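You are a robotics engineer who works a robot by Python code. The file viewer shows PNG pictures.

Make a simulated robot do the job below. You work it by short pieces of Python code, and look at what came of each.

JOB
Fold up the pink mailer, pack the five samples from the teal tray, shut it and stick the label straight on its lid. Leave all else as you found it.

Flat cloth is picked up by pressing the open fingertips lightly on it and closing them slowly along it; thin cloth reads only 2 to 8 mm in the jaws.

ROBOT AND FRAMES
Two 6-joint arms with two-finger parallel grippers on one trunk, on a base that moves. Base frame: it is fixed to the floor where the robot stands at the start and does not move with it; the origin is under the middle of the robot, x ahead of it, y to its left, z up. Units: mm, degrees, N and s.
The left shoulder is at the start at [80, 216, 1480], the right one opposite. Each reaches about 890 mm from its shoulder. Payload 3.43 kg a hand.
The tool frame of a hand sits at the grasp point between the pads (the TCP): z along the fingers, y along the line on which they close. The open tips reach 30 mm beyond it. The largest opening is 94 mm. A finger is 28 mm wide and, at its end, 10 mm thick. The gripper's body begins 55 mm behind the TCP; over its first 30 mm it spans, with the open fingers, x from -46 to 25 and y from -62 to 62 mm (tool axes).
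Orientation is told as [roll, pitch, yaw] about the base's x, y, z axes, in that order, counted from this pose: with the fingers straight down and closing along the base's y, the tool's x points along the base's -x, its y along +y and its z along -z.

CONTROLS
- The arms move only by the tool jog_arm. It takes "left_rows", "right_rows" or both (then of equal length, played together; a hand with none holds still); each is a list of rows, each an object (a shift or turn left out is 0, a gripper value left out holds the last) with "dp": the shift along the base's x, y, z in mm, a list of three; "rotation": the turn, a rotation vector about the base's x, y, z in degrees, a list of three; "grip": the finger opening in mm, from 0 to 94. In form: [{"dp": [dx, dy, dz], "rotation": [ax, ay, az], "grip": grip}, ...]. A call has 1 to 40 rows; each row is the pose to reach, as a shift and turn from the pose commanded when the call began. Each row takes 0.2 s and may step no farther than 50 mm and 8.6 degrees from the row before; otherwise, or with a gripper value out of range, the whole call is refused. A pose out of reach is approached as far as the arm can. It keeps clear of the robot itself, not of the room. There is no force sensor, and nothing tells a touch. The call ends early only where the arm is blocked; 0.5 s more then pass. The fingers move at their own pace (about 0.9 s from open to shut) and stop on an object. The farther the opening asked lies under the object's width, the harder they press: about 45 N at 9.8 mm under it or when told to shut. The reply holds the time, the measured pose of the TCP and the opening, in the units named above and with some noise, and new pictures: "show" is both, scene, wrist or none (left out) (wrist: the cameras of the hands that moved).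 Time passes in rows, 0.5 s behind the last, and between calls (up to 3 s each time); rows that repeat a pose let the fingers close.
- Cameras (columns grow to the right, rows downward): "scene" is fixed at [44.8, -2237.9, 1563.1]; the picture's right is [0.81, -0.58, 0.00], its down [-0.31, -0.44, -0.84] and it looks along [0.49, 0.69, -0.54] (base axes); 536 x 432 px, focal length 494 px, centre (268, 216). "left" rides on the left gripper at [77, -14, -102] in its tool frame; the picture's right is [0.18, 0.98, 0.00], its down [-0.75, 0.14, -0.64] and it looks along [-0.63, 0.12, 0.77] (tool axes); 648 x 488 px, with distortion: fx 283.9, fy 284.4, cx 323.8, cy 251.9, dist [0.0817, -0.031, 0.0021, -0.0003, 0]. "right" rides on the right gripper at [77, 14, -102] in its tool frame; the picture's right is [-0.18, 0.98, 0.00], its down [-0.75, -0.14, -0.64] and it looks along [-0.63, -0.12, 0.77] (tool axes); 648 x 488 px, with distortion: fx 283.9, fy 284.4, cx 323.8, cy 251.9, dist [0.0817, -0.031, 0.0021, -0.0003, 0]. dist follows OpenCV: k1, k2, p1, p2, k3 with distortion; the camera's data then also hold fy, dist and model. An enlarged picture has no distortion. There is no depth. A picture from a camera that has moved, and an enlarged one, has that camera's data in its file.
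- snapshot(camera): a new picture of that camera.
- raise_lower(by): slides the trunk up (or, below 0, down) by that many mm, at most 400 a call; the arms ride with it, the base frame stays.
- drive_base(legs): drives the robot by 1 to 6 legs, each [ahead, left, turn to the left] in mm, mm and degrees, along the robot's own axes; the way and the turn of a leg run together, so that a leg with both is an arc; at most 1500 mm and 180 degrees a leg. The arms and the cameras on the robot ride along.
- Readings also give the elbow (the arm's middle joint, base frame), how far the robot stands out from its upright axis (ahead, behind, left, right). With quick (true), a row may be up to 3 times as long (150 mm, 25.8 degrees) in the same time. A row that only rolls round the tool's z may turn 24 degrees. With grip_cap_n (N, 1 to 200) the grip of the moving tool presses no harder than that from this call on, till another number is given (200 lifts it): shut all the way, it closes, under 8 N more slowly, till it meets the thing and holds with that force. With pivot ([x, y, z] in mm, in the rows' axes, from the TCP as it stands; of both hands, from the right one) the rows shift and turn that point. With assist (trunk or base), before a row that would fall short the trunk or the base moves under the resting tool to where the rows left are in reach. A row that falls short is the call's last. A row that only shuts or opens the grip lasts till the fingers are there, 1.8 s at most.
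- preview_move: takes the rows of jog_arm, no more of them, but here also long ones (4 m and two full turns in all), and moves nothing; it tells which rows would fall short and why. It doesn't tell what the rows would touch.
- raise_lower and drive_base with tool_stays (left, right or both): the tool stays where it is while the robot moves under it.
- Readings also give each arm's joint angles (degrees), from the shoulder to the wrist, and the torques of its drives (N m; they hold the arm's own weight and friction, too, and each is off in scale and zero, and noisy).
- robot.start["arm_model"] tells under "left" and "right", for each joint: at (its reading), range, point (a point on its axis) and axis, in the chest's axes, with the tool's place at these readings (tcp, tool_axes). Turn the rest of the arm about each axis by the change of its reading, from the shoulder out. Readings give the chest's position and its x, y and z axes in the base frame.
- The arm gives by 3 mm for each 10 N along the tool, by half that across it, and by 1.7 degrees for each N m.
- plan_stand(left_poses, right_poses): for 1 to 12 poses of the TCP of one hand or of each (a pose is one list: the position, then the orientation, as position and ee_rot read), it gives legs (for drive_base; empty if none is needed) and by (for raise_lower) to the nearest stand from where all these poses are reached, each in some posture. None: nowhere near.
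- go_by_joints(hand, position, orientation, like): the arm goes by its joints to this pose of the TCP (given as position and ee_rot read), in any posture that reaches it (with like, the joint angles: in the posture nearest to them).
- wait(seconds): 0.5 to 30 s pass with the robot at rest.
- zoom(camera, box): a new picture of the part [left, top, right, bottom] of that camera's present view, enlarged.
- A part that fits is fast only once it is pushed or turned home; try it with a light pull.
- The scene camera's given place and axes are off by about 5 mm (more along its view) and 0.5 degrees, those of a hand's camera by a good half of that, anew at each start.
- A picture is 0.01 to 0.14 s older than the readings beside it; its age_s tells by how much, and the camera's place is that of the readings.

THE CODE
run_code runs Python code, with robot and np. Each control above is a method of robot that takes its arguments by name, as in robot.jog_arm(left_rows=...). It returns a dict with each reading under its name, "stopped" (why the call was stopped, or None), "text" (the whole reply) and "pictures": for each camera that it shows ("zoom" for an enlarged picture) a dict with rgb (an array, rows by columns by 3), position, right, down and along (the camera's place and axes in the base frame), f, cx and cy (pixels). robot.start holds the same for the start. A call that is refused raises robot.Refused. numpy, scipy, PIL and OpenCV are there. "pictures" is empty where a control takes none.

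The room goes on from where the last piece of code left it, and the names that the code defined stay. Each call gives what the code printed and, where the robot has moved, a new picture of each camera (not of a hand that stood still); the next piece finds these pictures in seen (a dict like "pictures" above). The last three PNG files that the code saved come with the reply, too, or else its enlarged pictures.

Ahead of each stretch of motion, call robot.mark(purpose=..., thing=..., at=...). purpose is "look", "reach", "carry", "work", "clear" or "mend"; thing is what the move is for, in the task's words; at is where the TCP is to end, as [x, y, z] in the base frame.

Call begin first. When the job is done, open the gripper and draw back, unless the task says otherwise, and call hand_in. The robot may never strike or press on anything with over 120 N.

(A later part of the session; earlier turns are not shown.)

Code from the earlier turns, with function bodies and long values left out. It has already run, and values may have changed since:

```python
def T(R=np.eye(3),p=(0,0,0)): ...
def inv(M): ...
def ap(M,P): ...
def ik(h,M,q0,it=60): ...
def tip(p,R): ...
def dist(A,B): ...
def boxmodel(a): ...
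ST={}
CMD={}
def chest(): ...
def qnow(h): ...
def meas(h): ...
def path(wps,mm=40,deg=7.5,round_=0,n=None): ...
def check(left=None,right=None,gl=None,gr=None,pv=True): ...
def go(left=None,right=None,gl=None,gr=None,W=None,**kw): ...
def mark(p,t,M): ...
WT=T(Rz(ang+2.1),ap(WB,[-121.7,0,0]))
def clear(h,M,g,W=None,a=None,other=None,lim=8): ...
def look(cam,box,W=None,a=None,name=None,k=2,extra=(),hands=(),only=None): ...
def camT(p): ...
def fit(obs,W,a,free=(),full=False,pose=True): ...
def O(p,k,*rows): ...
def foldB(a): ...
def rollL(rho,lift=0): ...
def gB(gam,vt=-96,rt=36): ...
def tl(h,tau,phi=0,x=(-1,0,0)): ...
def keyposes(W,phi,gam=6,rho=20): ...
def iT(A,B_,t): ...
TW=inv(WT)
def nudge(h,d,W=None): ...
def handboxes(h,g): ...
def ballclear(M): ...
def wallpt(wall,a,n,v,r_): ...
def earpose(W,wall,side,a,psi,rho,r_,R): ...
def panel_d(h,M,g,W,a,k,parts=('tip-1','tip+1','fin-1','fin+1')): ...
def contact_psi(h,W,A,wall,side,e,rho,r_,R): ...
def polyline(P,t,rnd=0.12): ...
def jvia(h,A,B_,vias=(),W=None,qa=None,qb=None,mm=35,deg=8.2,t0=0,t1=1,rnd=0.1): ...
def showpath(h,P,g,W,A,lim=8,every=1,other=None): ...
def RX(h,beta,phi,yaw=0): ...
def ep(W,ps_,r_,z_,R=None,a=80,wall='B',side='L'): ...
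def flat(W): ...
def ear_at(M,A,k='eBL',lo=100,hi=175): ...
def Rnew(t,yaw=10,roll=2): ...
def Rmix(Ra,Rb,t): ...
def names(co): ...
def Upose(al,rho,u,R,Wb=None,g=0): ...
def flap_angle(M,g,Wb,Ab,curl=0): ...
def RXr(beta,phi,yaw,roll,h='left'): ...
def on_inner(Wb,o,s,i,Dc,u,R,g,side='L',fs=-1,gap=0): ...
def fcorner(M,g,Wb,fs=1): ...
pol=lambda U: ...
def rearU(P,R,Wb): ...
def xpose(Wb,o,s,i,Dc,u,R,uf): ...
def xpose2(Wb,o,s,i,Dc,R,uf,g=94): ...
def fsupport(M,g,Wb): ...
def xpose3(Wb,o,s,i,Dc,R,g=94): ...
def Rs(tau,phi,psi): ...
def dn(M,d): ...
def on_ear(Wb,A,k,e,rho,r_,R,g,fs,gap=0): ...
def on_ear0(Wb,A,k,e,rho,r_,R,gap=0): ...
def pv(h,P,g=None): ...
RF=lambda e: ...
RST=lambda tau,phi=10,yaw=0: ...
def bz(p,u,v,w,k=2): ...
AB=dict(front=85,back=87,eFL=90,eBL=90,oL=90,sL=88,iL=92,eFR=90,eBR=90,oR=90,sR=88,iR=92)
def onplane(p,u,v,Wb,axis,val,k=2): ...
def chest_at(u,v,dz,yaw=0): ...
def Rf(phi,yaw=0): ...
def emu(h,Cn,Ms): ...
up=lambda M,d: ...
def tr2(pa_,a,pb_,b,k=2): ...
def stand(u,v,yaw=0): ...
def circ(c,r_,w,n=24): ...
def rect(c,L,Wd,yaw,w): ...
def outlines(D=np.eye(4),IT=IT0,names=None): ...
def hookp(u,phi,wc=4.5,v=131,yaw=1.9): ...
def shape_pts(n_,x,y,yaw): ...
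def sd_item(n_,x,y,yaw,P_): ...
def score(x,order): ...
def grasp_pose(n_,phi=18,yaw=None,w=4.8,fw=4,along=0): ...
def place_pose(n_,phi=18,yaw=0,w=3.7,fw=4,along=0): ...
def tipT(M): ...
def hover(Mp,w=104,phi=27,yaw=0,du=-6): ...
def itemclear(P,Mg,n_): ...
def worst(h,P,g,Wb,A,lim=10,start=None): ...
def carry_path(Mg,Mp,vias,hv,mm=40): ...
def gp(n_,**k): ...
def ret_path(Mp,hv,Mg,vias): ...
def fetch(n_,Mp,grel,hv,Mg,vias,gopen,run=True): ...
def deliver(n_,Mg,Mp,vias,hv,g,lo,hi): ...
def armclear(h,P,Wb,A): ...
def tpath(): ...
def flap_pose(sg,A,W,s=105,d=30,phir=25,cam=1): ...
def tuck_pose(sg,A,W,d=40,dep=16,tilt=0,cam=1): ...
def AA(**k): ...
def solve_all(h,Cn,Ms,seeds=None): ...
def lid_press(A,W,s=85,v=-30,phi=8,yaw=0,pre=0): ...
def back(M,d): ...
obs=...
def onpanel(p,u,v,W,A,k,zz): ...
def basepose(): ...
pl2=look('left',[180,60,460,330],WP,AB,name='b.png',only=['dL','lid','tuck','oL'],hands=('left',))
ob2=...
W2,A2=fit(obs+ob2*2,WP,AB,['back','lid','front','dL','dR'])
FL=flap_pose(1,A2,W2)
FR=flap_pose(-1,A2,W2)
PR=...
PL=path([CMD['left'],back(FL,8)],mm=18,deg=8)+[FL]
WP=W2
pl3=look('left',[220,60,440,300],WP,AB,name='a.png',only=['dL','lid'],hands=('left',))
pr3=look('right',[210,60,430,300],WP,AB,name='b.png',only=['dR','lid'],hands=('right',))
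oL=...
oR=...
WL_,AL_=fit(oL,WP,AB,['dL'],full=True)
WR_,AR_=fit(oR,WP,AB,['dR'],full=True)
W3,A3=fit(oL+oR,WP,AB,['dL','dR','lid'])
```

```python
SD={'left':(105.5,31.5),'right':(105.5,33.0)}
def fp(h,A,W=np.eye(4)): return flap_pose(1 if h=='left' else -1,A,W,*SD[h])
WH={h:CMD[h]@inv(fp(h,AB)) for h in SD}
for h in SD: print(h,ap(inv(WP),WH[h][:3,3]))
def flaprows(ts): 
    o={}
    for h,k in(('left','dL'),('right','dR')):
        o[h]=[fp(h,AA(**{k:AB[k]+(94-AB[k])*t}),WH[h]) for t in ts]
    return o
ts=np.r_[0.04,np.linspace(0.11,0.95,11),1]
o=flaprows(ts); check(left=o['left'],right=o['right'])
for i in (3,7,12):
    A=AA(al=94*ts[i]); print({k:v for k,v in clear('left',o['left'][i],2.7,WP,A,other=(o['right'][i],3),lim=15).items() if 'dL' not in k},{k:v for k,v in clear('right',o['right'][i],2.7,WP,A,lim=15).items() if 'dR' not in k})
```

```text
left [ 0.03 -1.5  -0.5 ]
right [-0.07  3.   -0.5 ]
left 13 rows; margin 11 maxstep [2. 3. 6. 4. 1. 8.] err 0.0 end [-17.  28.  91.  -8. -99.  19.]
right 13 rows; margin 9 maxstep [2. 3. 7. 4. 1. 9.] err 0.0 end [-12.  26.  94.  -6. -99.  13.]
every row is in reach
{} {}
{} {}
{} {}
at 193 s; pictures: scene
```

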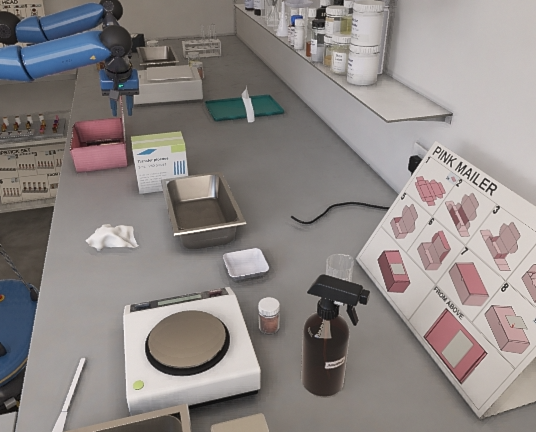

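```python
mark('work','dust flaps of the pink mailer',o['right'][-1])
r=go(left=[CMD['left']],right=[CMD['right']],gl=[0],gr=[0],grip_cap_n=200,W=WP)
if max(ST['left_finger_gap'],ST['right_finger_gap'])<4 and min(ST['left_finger_gap'],ST['right_finger_gap'])>1:
    r=go(left=o['left'],right=o['right'],W=WP)
    A=AA(al=94)
    pl4=look('left',[0,0,648,488],WP,A,name='a.png',only=['dL','lid','sL','sR','front'])
    pr4=look('right',[0,0,648,488],WP,A,name='b.png',only=['dR','lid','sL','sR','front'])
    ps4=look('scene',[60,65,140,180],WP,A,name='c.png',only=['dR','lid','tuck','oR','back','front','sL','sR'])
```

```text
left tip [ 81.2 133.7 177.3] z [-0.04 -0.42 -0.91] | meas-cmd [-0.8  0.2  0.3] [ 0.1 -0.  -0.3] gap 1.7 q [-0.7, 44.9, 0.0, 58.9, 25.8, -104.4, -79.5] tau [2.15, 17.25, -0.24, 7.0, 0.22, 0.36, -0.26]
right tip [  83.7 -135.3  178. ] z [-0.07  0.42 -0.9 ] | meas-cmd [ 0.  -1.8  1.1] [0.  0.1 0.1] gap 1.8 q [4.0, 47.8, 0.0, 53.5, 25.6, -105.9, -88.4] tau [1.07, 20.73, -0.94, 7.22, 0.62, 0.13, 0.01]
t 194.2 chest [-99.8, -539.9, 1479.4]
left tip [ 50.4 101.5 179.9] z [ 0.37  0.03 -0.93] | meas-cmd [-1.8  1.8  0.9] [-0.1 -0.3  0.1] gap 1.7 q [-17.3, 27.6, 0.0, 91.2, -8.2, -98.6, 19.1] tau [2.2, 12.71, -0.7, 6.14, -0.08, 0.52, -0.19]
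right tip [ 49.3 -96.5 181.9] z [ 0.37 -0.03 -0.93] | meas-cmd [-1.3  1.7  2.8] [-0.  -0.3  0.2] gap 1.8 q [-11.7, 25.8, 0.0, 94.5, -5.9, -99.2, 13.2] tau [1.16, 13.01, -0.84, 6.59, -0.23, 0.26, 0.09]
t 197.2 chest [-99.1, -538.6, 1479.5]
at 197 s; pictures: scene, right, left, a.png, b.png, c.png
```

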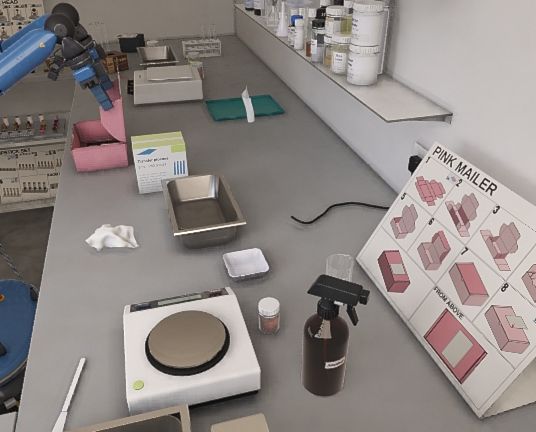

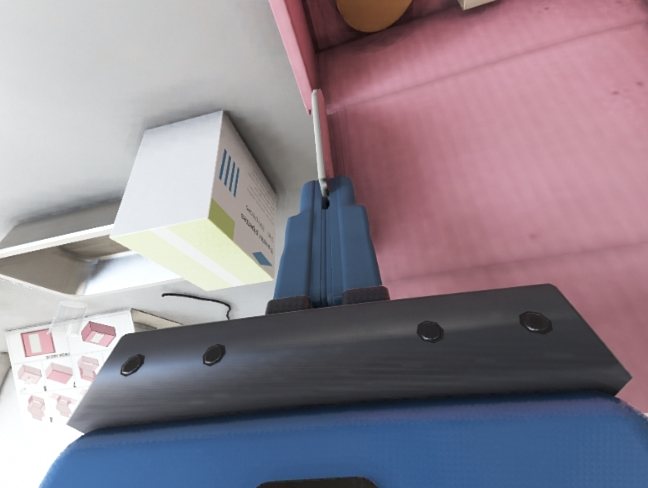

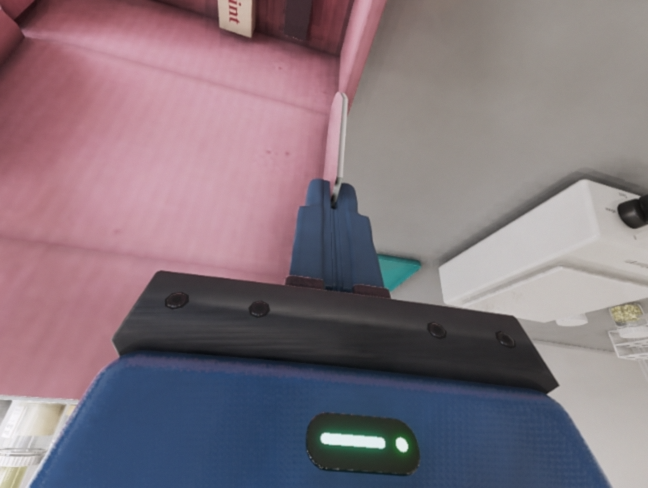

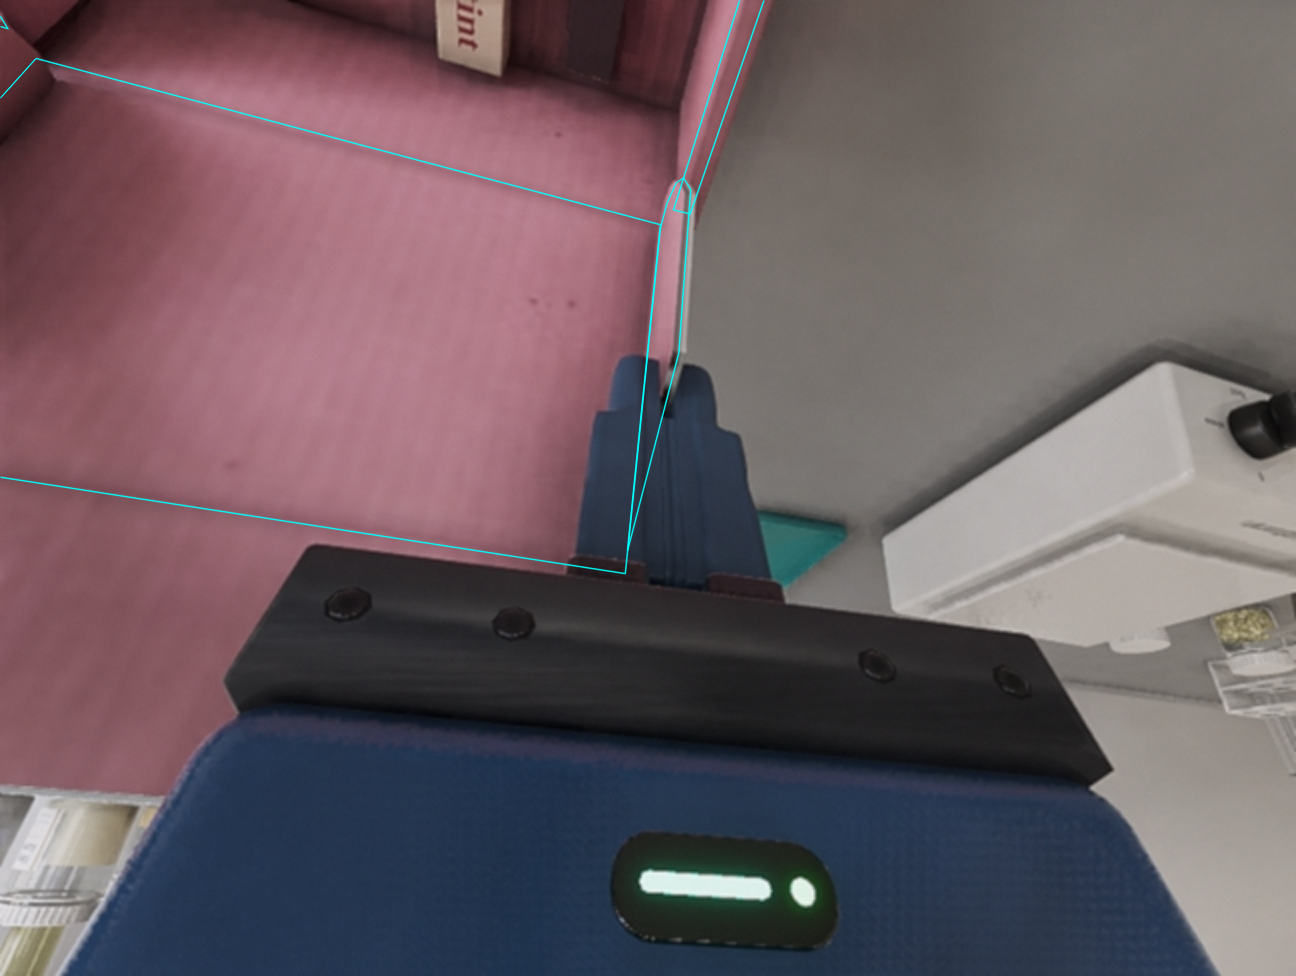

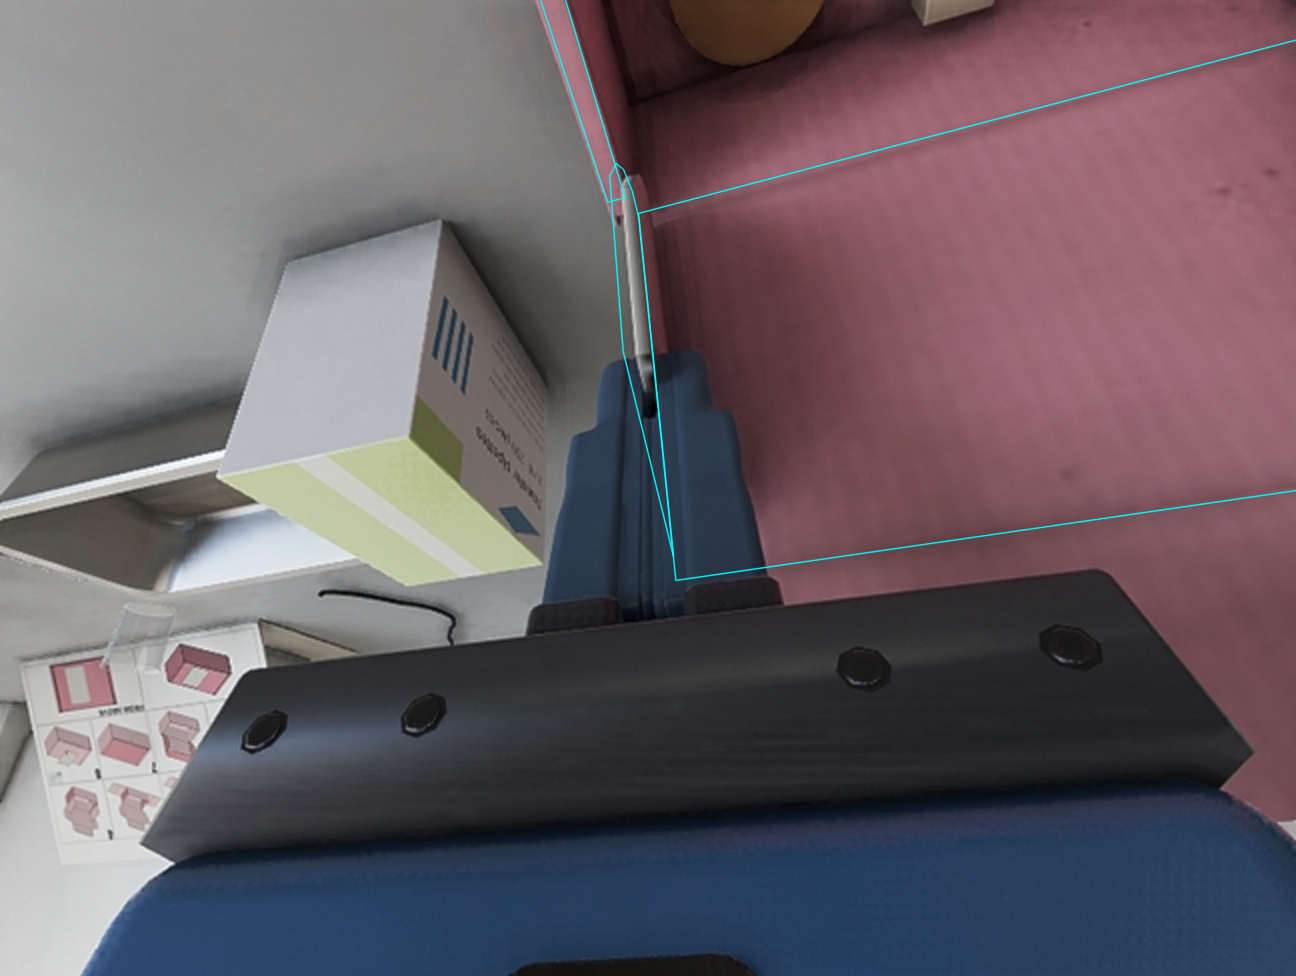

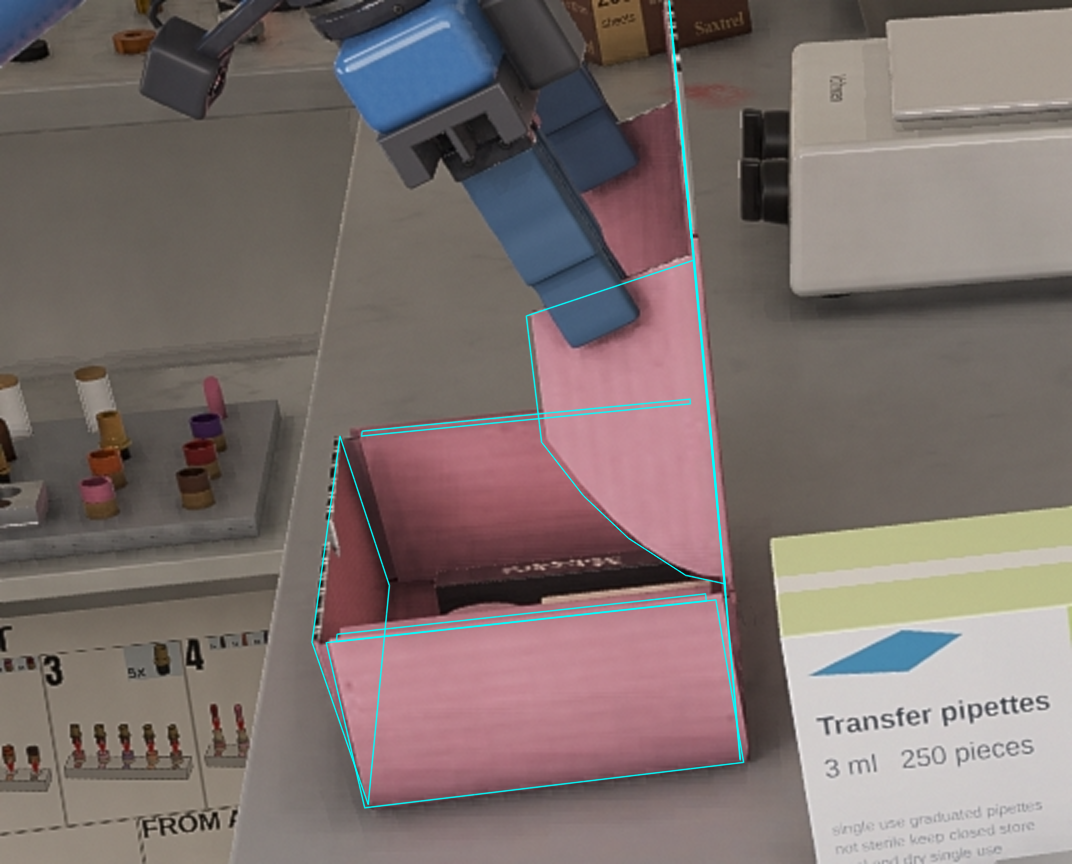

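```python
ths=[2.5,9,16.5,24,31.5,39,46,52,57,60]; als=[94,94,94,94,94,94,93.5,92.5,91.3,90.5]
o={h:[fp(h,AA(al=a,lid=t),WH[h]) for t,a in zip(ths,als)] for h in SD}
check(left=o['left']+[back(o['left'][-1],30)],right=o['right']+[back(o['right'][-1],30)])
A=AA(al=90.5,lid=60); print({k:v for k,v in clear('left',o['left'][-1],2.7,WP,A,other=(o['right'][-1],3),lim=20).items() if 'dL' not in k})
print(tipT(o['left'][-1]),ap(TW@o['left'][-1],[0,0,-205]))
```

```text
left 11 rows; margin 18 maxstep [ 3.  7.  6. 16. 11. 15.] err 0.0 end [-33. -14.  97. -83. -33.  89.]
right 11 rows; margin 17 maxstep [ 2.  7.  6. 20. 13. 19.] err 0.0 end [-22. -17. 100. -84. -22.  88.]
every row is in reach
{'tip-1/lid': 17.8, 'tip+1/lid': 17.9, 'tip+1/eFL': 18.5, 'tip+1/oL': 17.2, 'tip-1/sL': 18.1, 'tip+1/sL': 17.0, 'tip-1/iL': 18.1, 'tip+1/iL': 17.0}
[ 91.53 -43.97 104.79] [-140.47  -46.54  142.09]
at 197 s; pictures: scene
```

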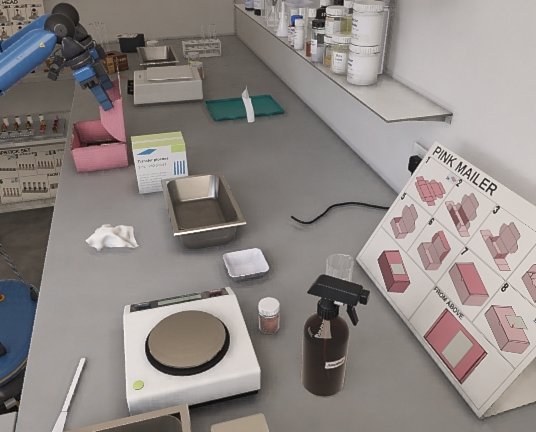

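```python
mark('work','lid of the pink mailer',o['right'][-1])
r=go(left=o['left'],right=o['right'],W=WP)
A=AA(al=90.5,lid=60)
pl5=look('left',[0,0,648,488],WP,A,name='a.png',only=['dL','lid','sL','sR','front','tuck'])
pr5=look('right',[0,0,648,488],WP,A,name='b.png',only=['dR','lid','sL','sR','front','tuck'])
ps5=look('scene',[50,85,140,180],WP,A,name='c.png',only=['dR','lid','tuck','oR','back','front','sL','sR'])
```

```text
left tip [-29.2 101.1 105.8] z [ 0.99  0.01 -0.15] | meas-cmd [-0.9 -0.7  0.8] [ 0.2 -0.4  0.1] gap 1.7 q [-29.8, -9.7, 0.0, 92.7, -84.5, -30.3, 89.0] tau [1.77, 3.21, 0.0, 5.78, -0.1, 0.19, -0.14]
right tip [ -30.6 -101.6  106.1] z [ 0.99 -0.   -0.15] | meas-cmd [-1.3 -1.4  2.3] [-0.  -0.4 -0. ] gap 1.8 q [-19.4, -13.1, 0.0, 95.6, -84.7, -19.1, 87.8] tau [0.11, 4.45, -1.03, 8.26, -0.22, 0.51, 0.03]
t 199.6 chest [-100.3, -538.6, 1479.9]
at 200 s; pictures: scene, right, left, a.png, b.png, c.png
```

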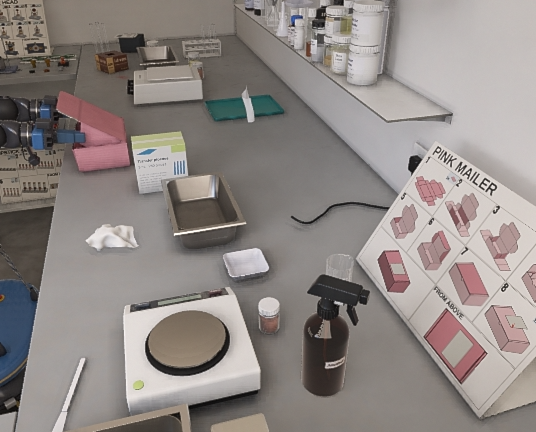

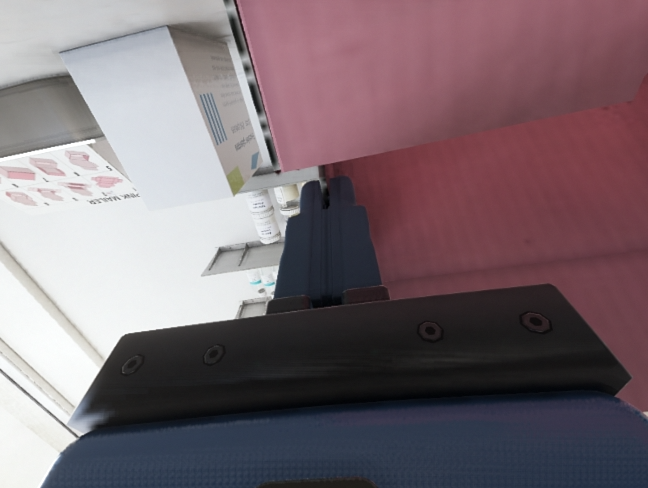

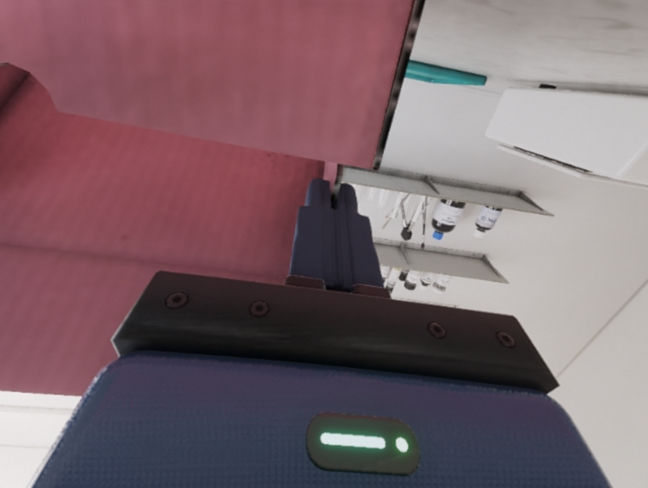

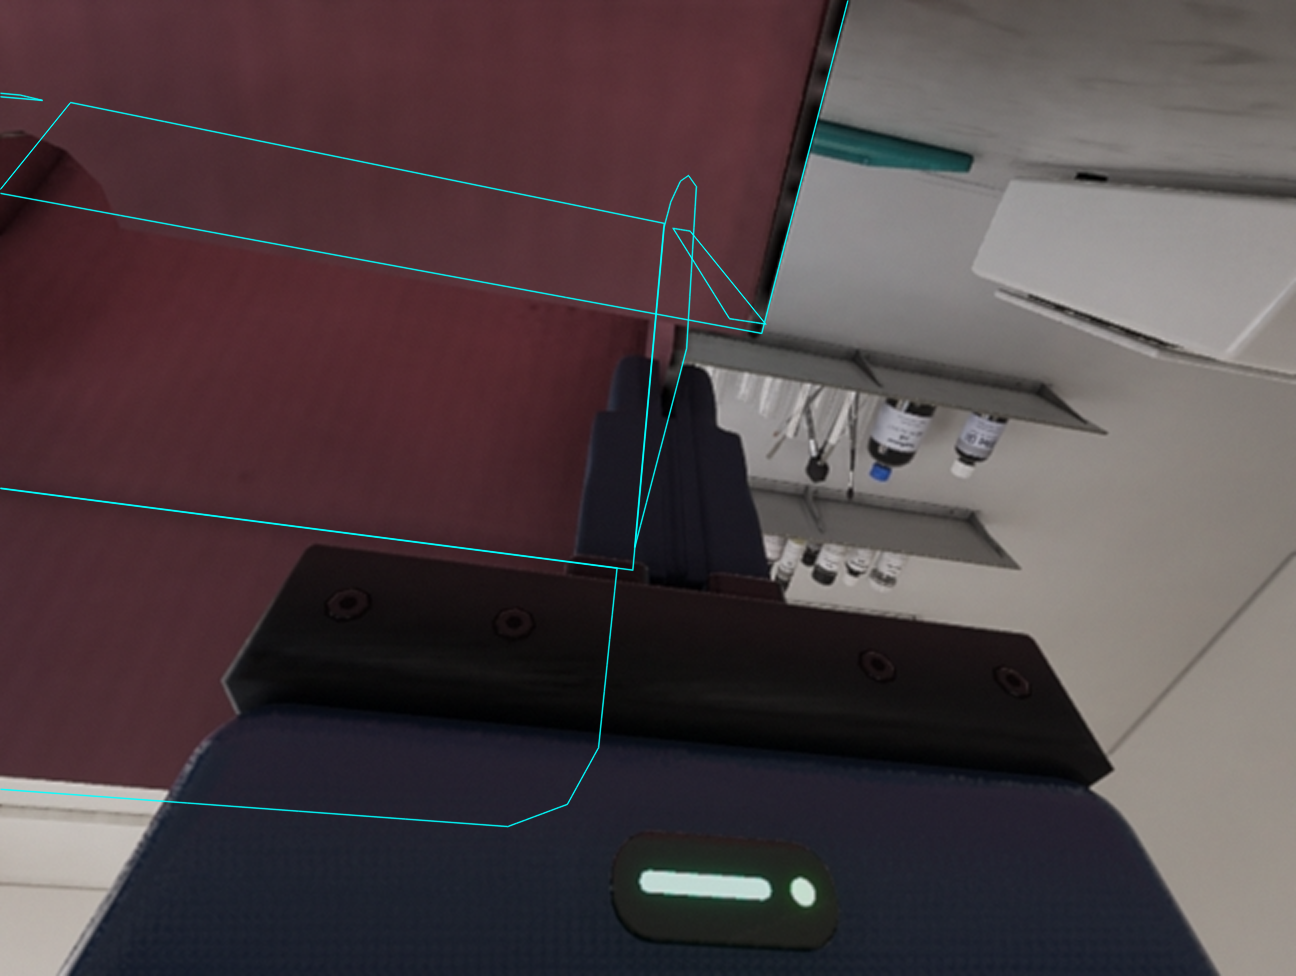

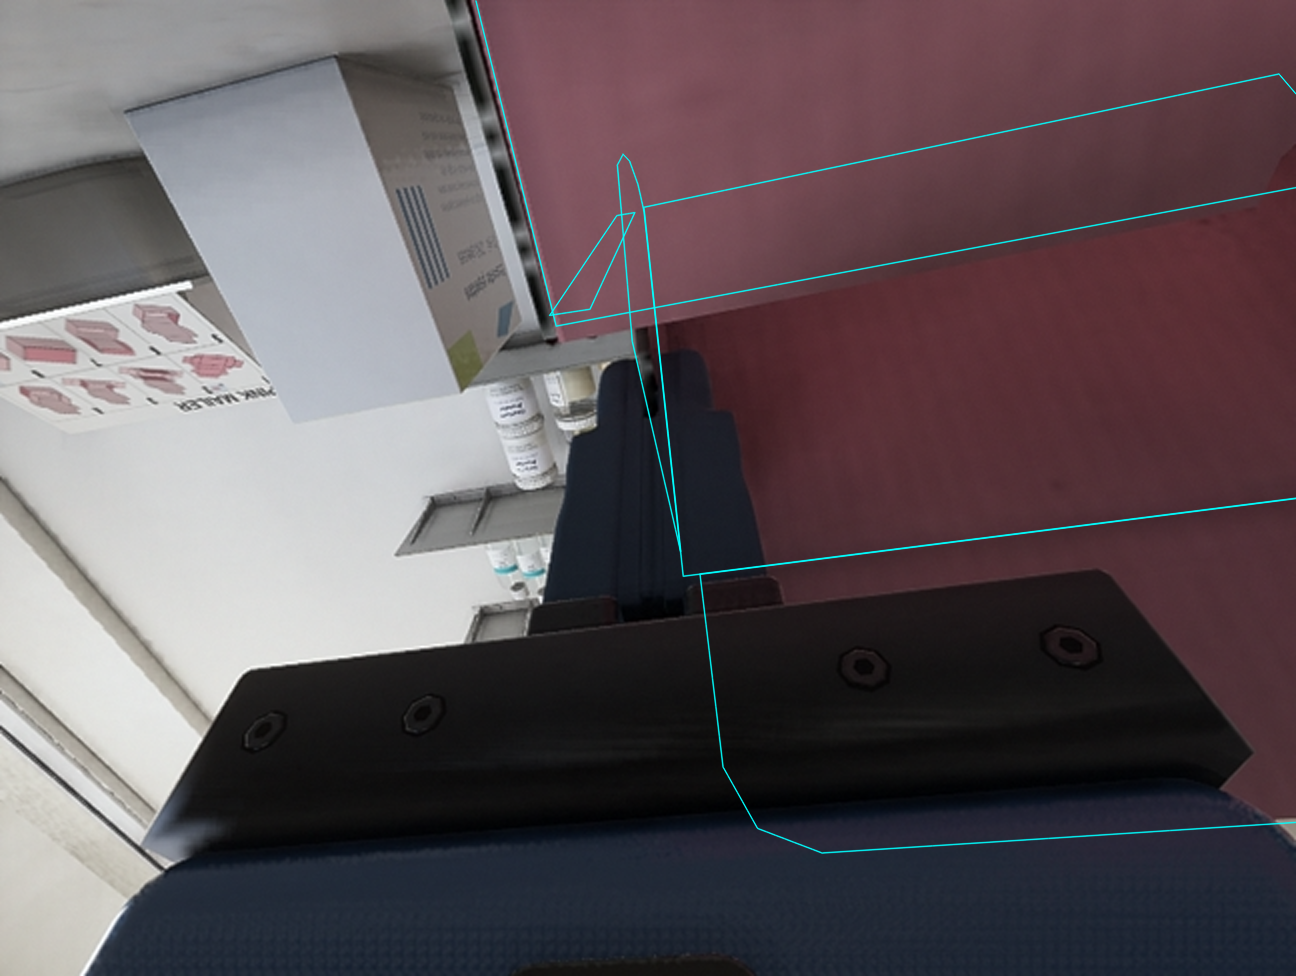

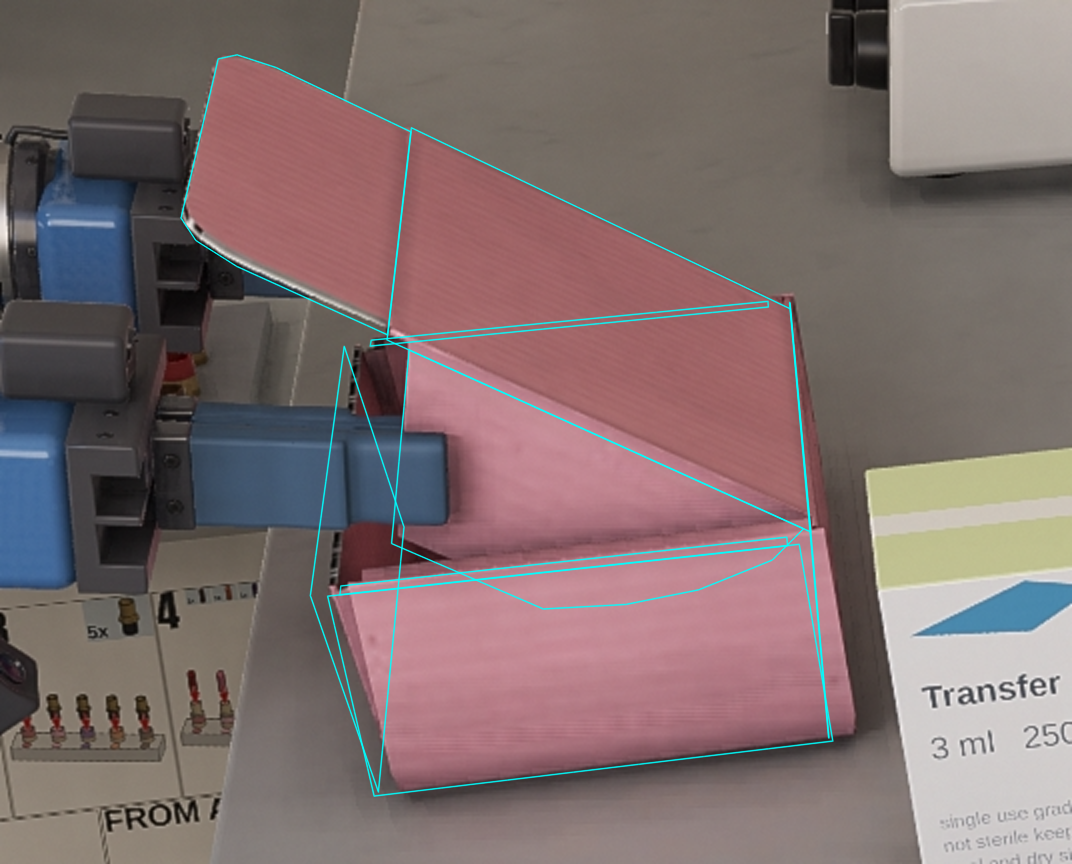

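```python
s4=O(ps4,2,(370,806,'oR',(-72.7,-113,0)),(748,759,'oR',(72.7,-113,0)),(329,641,'oR',(-72.7,-184,0)),(722,597,'oR',(72.7,-184,0)),(317,641,'front',(-142.5,-110.3,1.35)),(343,437,'front',(-142.5,110.3,1.35)))
s5=O(ps5,2,(398,785,'oR',(-72.7,-113,0)),(855,733,'oR',(72.7,-113,0)),(350,595,'oR',(-72.7,-184,0)),(823,528,'oR',(72.7,-184,0)),(333,590,'front',(-142.5,-110.3,1.35)),(358,348,'front',(-142.5,110.3,1.35)))
Wa,Aa=fit(s4,WP,AB,['front'],full=True)
Wb,Ab=fit(s5,WP,AB,['front'],full=True)
for o4,o5 in zip(s4,s5):
    v_=ap(inv(WP)@WP@boxmodel(AB)[o4[3]][0],o4[4])[1]+2
    print(o4[3],o4[4],onplane(o4[0],o4[1],o4[2],WP,1,v_,k=1),onplane(o5[0],o5[1],o5[2],WP,1,v_,k=1))
ps6=look('scene',[108,110,140,172],name='c.png')
ps7=look('scene',[62,125,94,178],name='b.png')
```

```text
shift [ 1.82 -1.1   0.21 -0.34 -0.24  0.95] {'front': np.float64(84.8)} res mm [0.5 0.4 0.7 0.7 0.6 0.1]
shift [ 6.62  1.02  0.68 -0.66 -0.58  0.76] {'front': np.float64(84.4)} res mm [2.1 1.2 1.7 1.6 0.5 0.1]
oR (-72.7, -113, 0) [ -70.71 -112.35    1.5 ] [ -64.82 -112.35    3.91]
oR (72.7, -113, 0) [  74.59 -112.35    2.25] [  80.17 -112.35    2.96]
oR (-72.7, -184, 0) [ -71.69 -112.35   72.61] [ -66.14 -112.35   71.61]
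oR (72.7, -184, 0) [  75.15 -112.35   72.94] [  80.88 -112.35   76.77]
front (-142.5, -110.3, 1.35) [ -76.51 -108.3    71.43] [ -71.34 -108.3    72.21]
front (-142.5, 110.3, 1.35) [-77.22 112.3   70.78] [-73.91 112.3   70.12]
at 200 s; pictures: c.png, b.png
```

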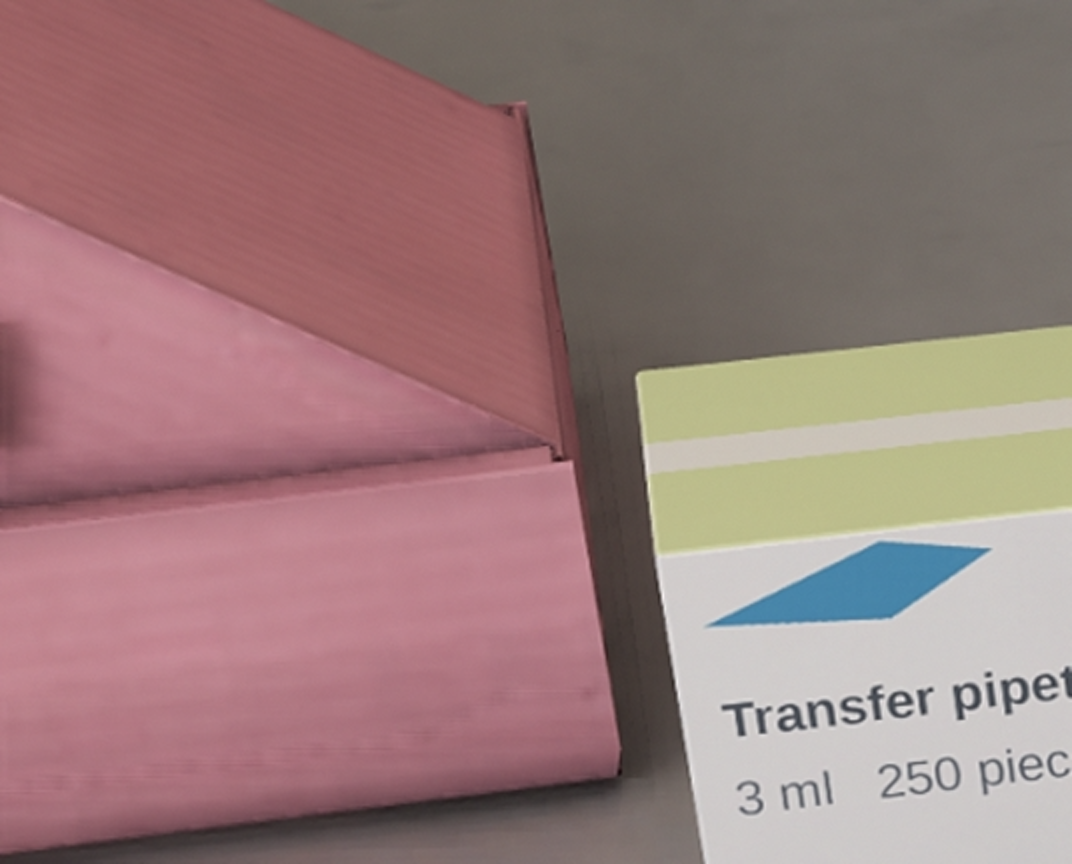

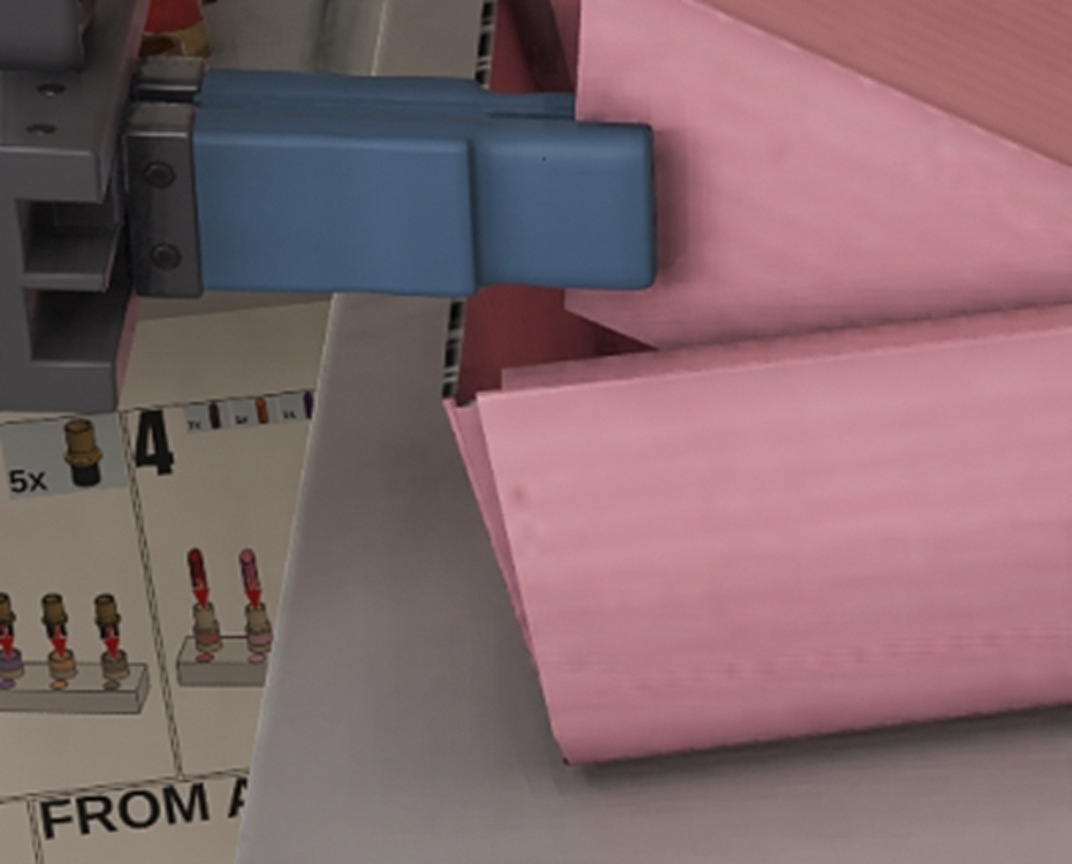

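```python
Wold=WP.copy(); Aold=dict(AB)
WP=Wold@T(p=[6.3,0.5,0]); AB.update(back=91.0,front=84.4,dL=89.5,dR=90.5); AB['lid']=60+Aold['back']-91.0; AB['tuck']=0
print(ap(WP@boxmodel(AB)['tuck'][0],[348.5,0,0])-ap(Wold@boxmodel({**Aold,'lid':60})['tuck'][0],[348.5,0,0]))
TL=tuck_pose(1,AB,WP,d=43,dep=16,cam=-1); print(ap(inv(WP)@TL,[0,0,30]))
M1=back(CMD['left'],26); M2=back(TL,34)
qa=ik('left',inv(chest())@M1,qnow('left'))[0]; qb=ik('left',inv(chest())@M2,[9,15,70,-91,99,30])[0]; print(qa,qb)
PL=[back(CMD['left'],10),M1]+jvia('left',M1,M2,vias=[[-76,128,122],[-84,140,160]],W=WP,qa=qa,qb=qb,deg=8.3)+[back(TL,12),TL]
gl=[12,12,14,18,22,26,28]
showpath('left',PL,gl,WP,AB,lim=9,other=(meas('right'),2)); check(left=PL,gl=gl)
```

```text
[0.12 0.49 0.17]
[-81.63  83.   175.3 ]
[-32.41 -12.94  96.19 -83.54 -32.81  88.68] [ 14.34  15.92  68.42 -91.39 103.85  28.32]
0 [-45. 101. 106.] {'tip-1/dL': 7.1, 'tip+1/dL': 1.7}
1 [-60. 101. 109.] {'tip+1/dL': 6.8}
2 [-63. 106. 111.] {}
3 [-67. 112. 114.] {}
4 [-70. 118. 117.] {}
5 [-73. 122. 120.] {}
6 [-75. 127. 123.] {}
7 [-77. 130. 129.] {}
8 [-79. 132. 135.] {}
9 [-80. 134. 141.] {}
10 [-81. 136. 147.] {}
11 [-83. 137. 154.] {}
12 [-83. 137. 159.] {}
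13 [-83. 134. 163.] {}
14 [-83. 128. 168.] {}
15 [-82. 123. 172.] {}
16 [-82. 117. 175.] {}
17 [-82.  95. 175.] {}
18 [-82.  83. 175.] {}
left 19 rows; margin 11 maxstep [ 7.  4.  5. 12. 13. 17.] err 0.0 end [ 10.  15.  70. -91. 100.  29.]
every row is in reach
at 200 s; pictures: scene
```

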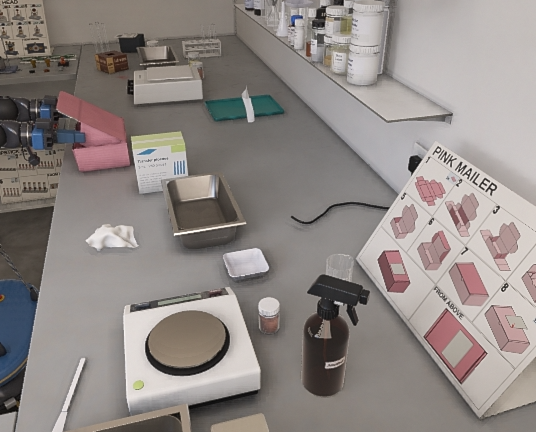

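```python
mark('reach','tuck flap of the pink mailer',TL)
r=go(left=[CMD['left']]+PL,gl=[12]+gl,W=WP)
pl6=look('left',[0,0,648,488],WP,AB,name='a.png',only=['dL','lid','sL','front','tuck','oL'],hands=('left',))
ps6=look('scene',[50,85,140,180],WP,AB,name='c.png',only=['dR','lid','tuck','oR','back','front','sL','sR'])
```

```text
left tip [-68.8 114.2 112.8] z [ 0.96 -0.26 -0.13] | meas-cmd [-15.9   9.  -58.6] [-25.3  45.8  73.1] gap 21.8 q [-16.7, -18.2, 0.0, 100.3, -103.6, -1.9, 96.1] tau [2.08, 3.19, 0.29, 8.31, -0.13, -0.04, -0.19]
t 201.7 chest [-99.8, -538.3, 1479.9]
at 202 s; pictures: scene, left, a.png, c.png
```

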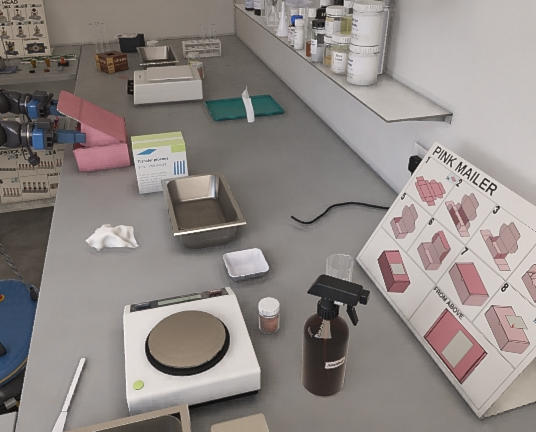

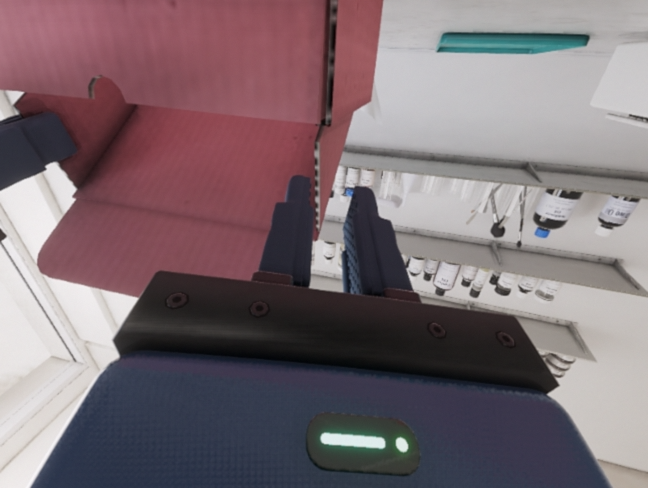

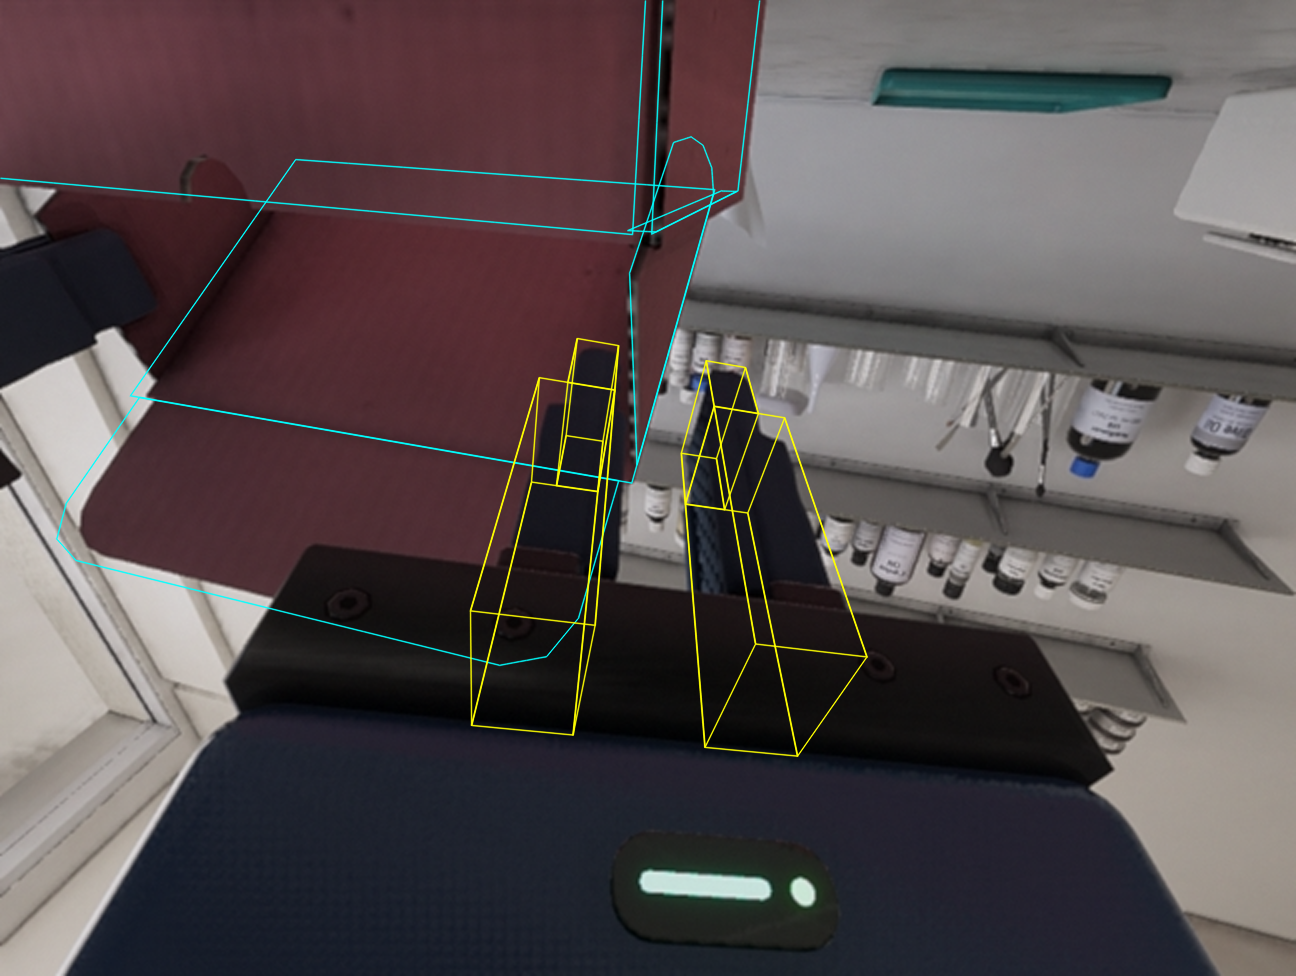

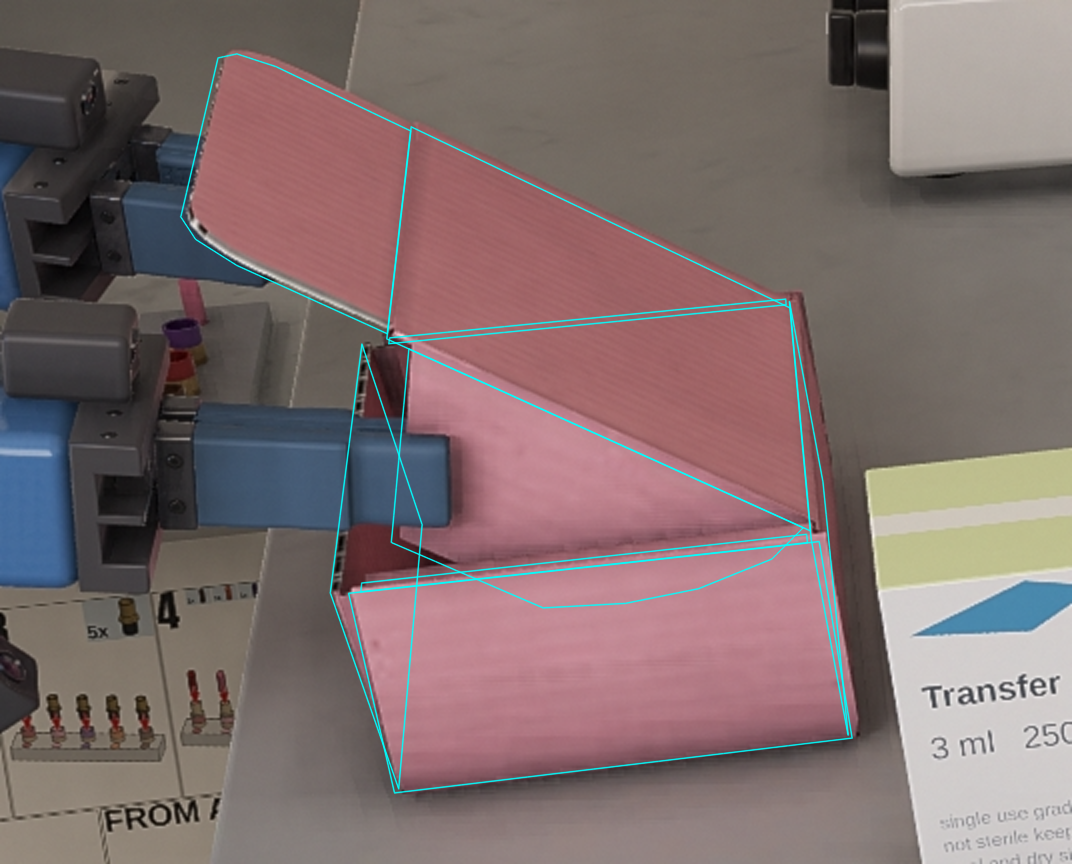

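```python
print(r['text']); 
for i,M in enumerate(PL[:7]): print(i,dist(M,meas('left')))
```

```text
time_s: 201.7
left_position: [401.4, -620.7, 1015.3]
left_ee_rot: [45.6, -79.2, -81.2]
left_finger_gap: 21.8
left_joint angles: [-16.7, -18.2, 0.0, 100.3, -103.6, -1.9, 96.1]
left_joint torques: [2.08, 3.19, 0.29, 8.31, -0.13, -0.04, -0.19]
left_elbow: [-10.9, -317.1, 1121.8]
left hand out of reach, approached as far as the arm can: row 6 (row 6: the arm can't take that pose from this posture; short by 4.0 mm and 3.0 degrees)
right_position: [356.3, -842.3, 1008.7]
right_ee_rot: [1.7, -80.8, -21.8]
right_finger_gap: 1.8
right_joint angles: [-19.5, -13.1, 0.0, 95.8, -82.7, -19.2, 85.8]
right_joint torques: [0.86, 3.53, -0.9, 8.38, -0.18, 0.24, 0.05]
right_elbow: [-141.8, -768.3, 1119.1]
left joints allow a turn about the tool's z of: [310.0, -100.0]
trunk travel left (down, up): [-811.0, 29.0]
robot x, y, heading: [-102.3, -537.4, -20.0]
stands out: [563.0, 383.0, 353.0, 352.0]
chest position: [-99.8, -538.3, 1479.9]
chest axes: [[0.9382, -0.346, -0.0001], [0.346, 0.9382, 0.0], [0.0001, -0.0001, 1.0]]
0 (np.float64(31.85488121561588), np.float64(18.577708516830604))
1 (np.float64(22.524218909042407), np.float64(18.577708516830604))
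2 (np.float64(13.354995756025362), np.float64(11.24067178459555))
3 (np.float64(4.382741749368651), np.float64(4.050193043860875))
4 (np.float64(6.094949235241329), np.float64(3.2799819085530215))
5 (np.float64(14.204406773393483), np.float64(10.673241650310098))
6 (np.float64(21.989672013792486), np.float64(18.064425293333606))
at 202 s; pictures: none, as the robot has not moved
```

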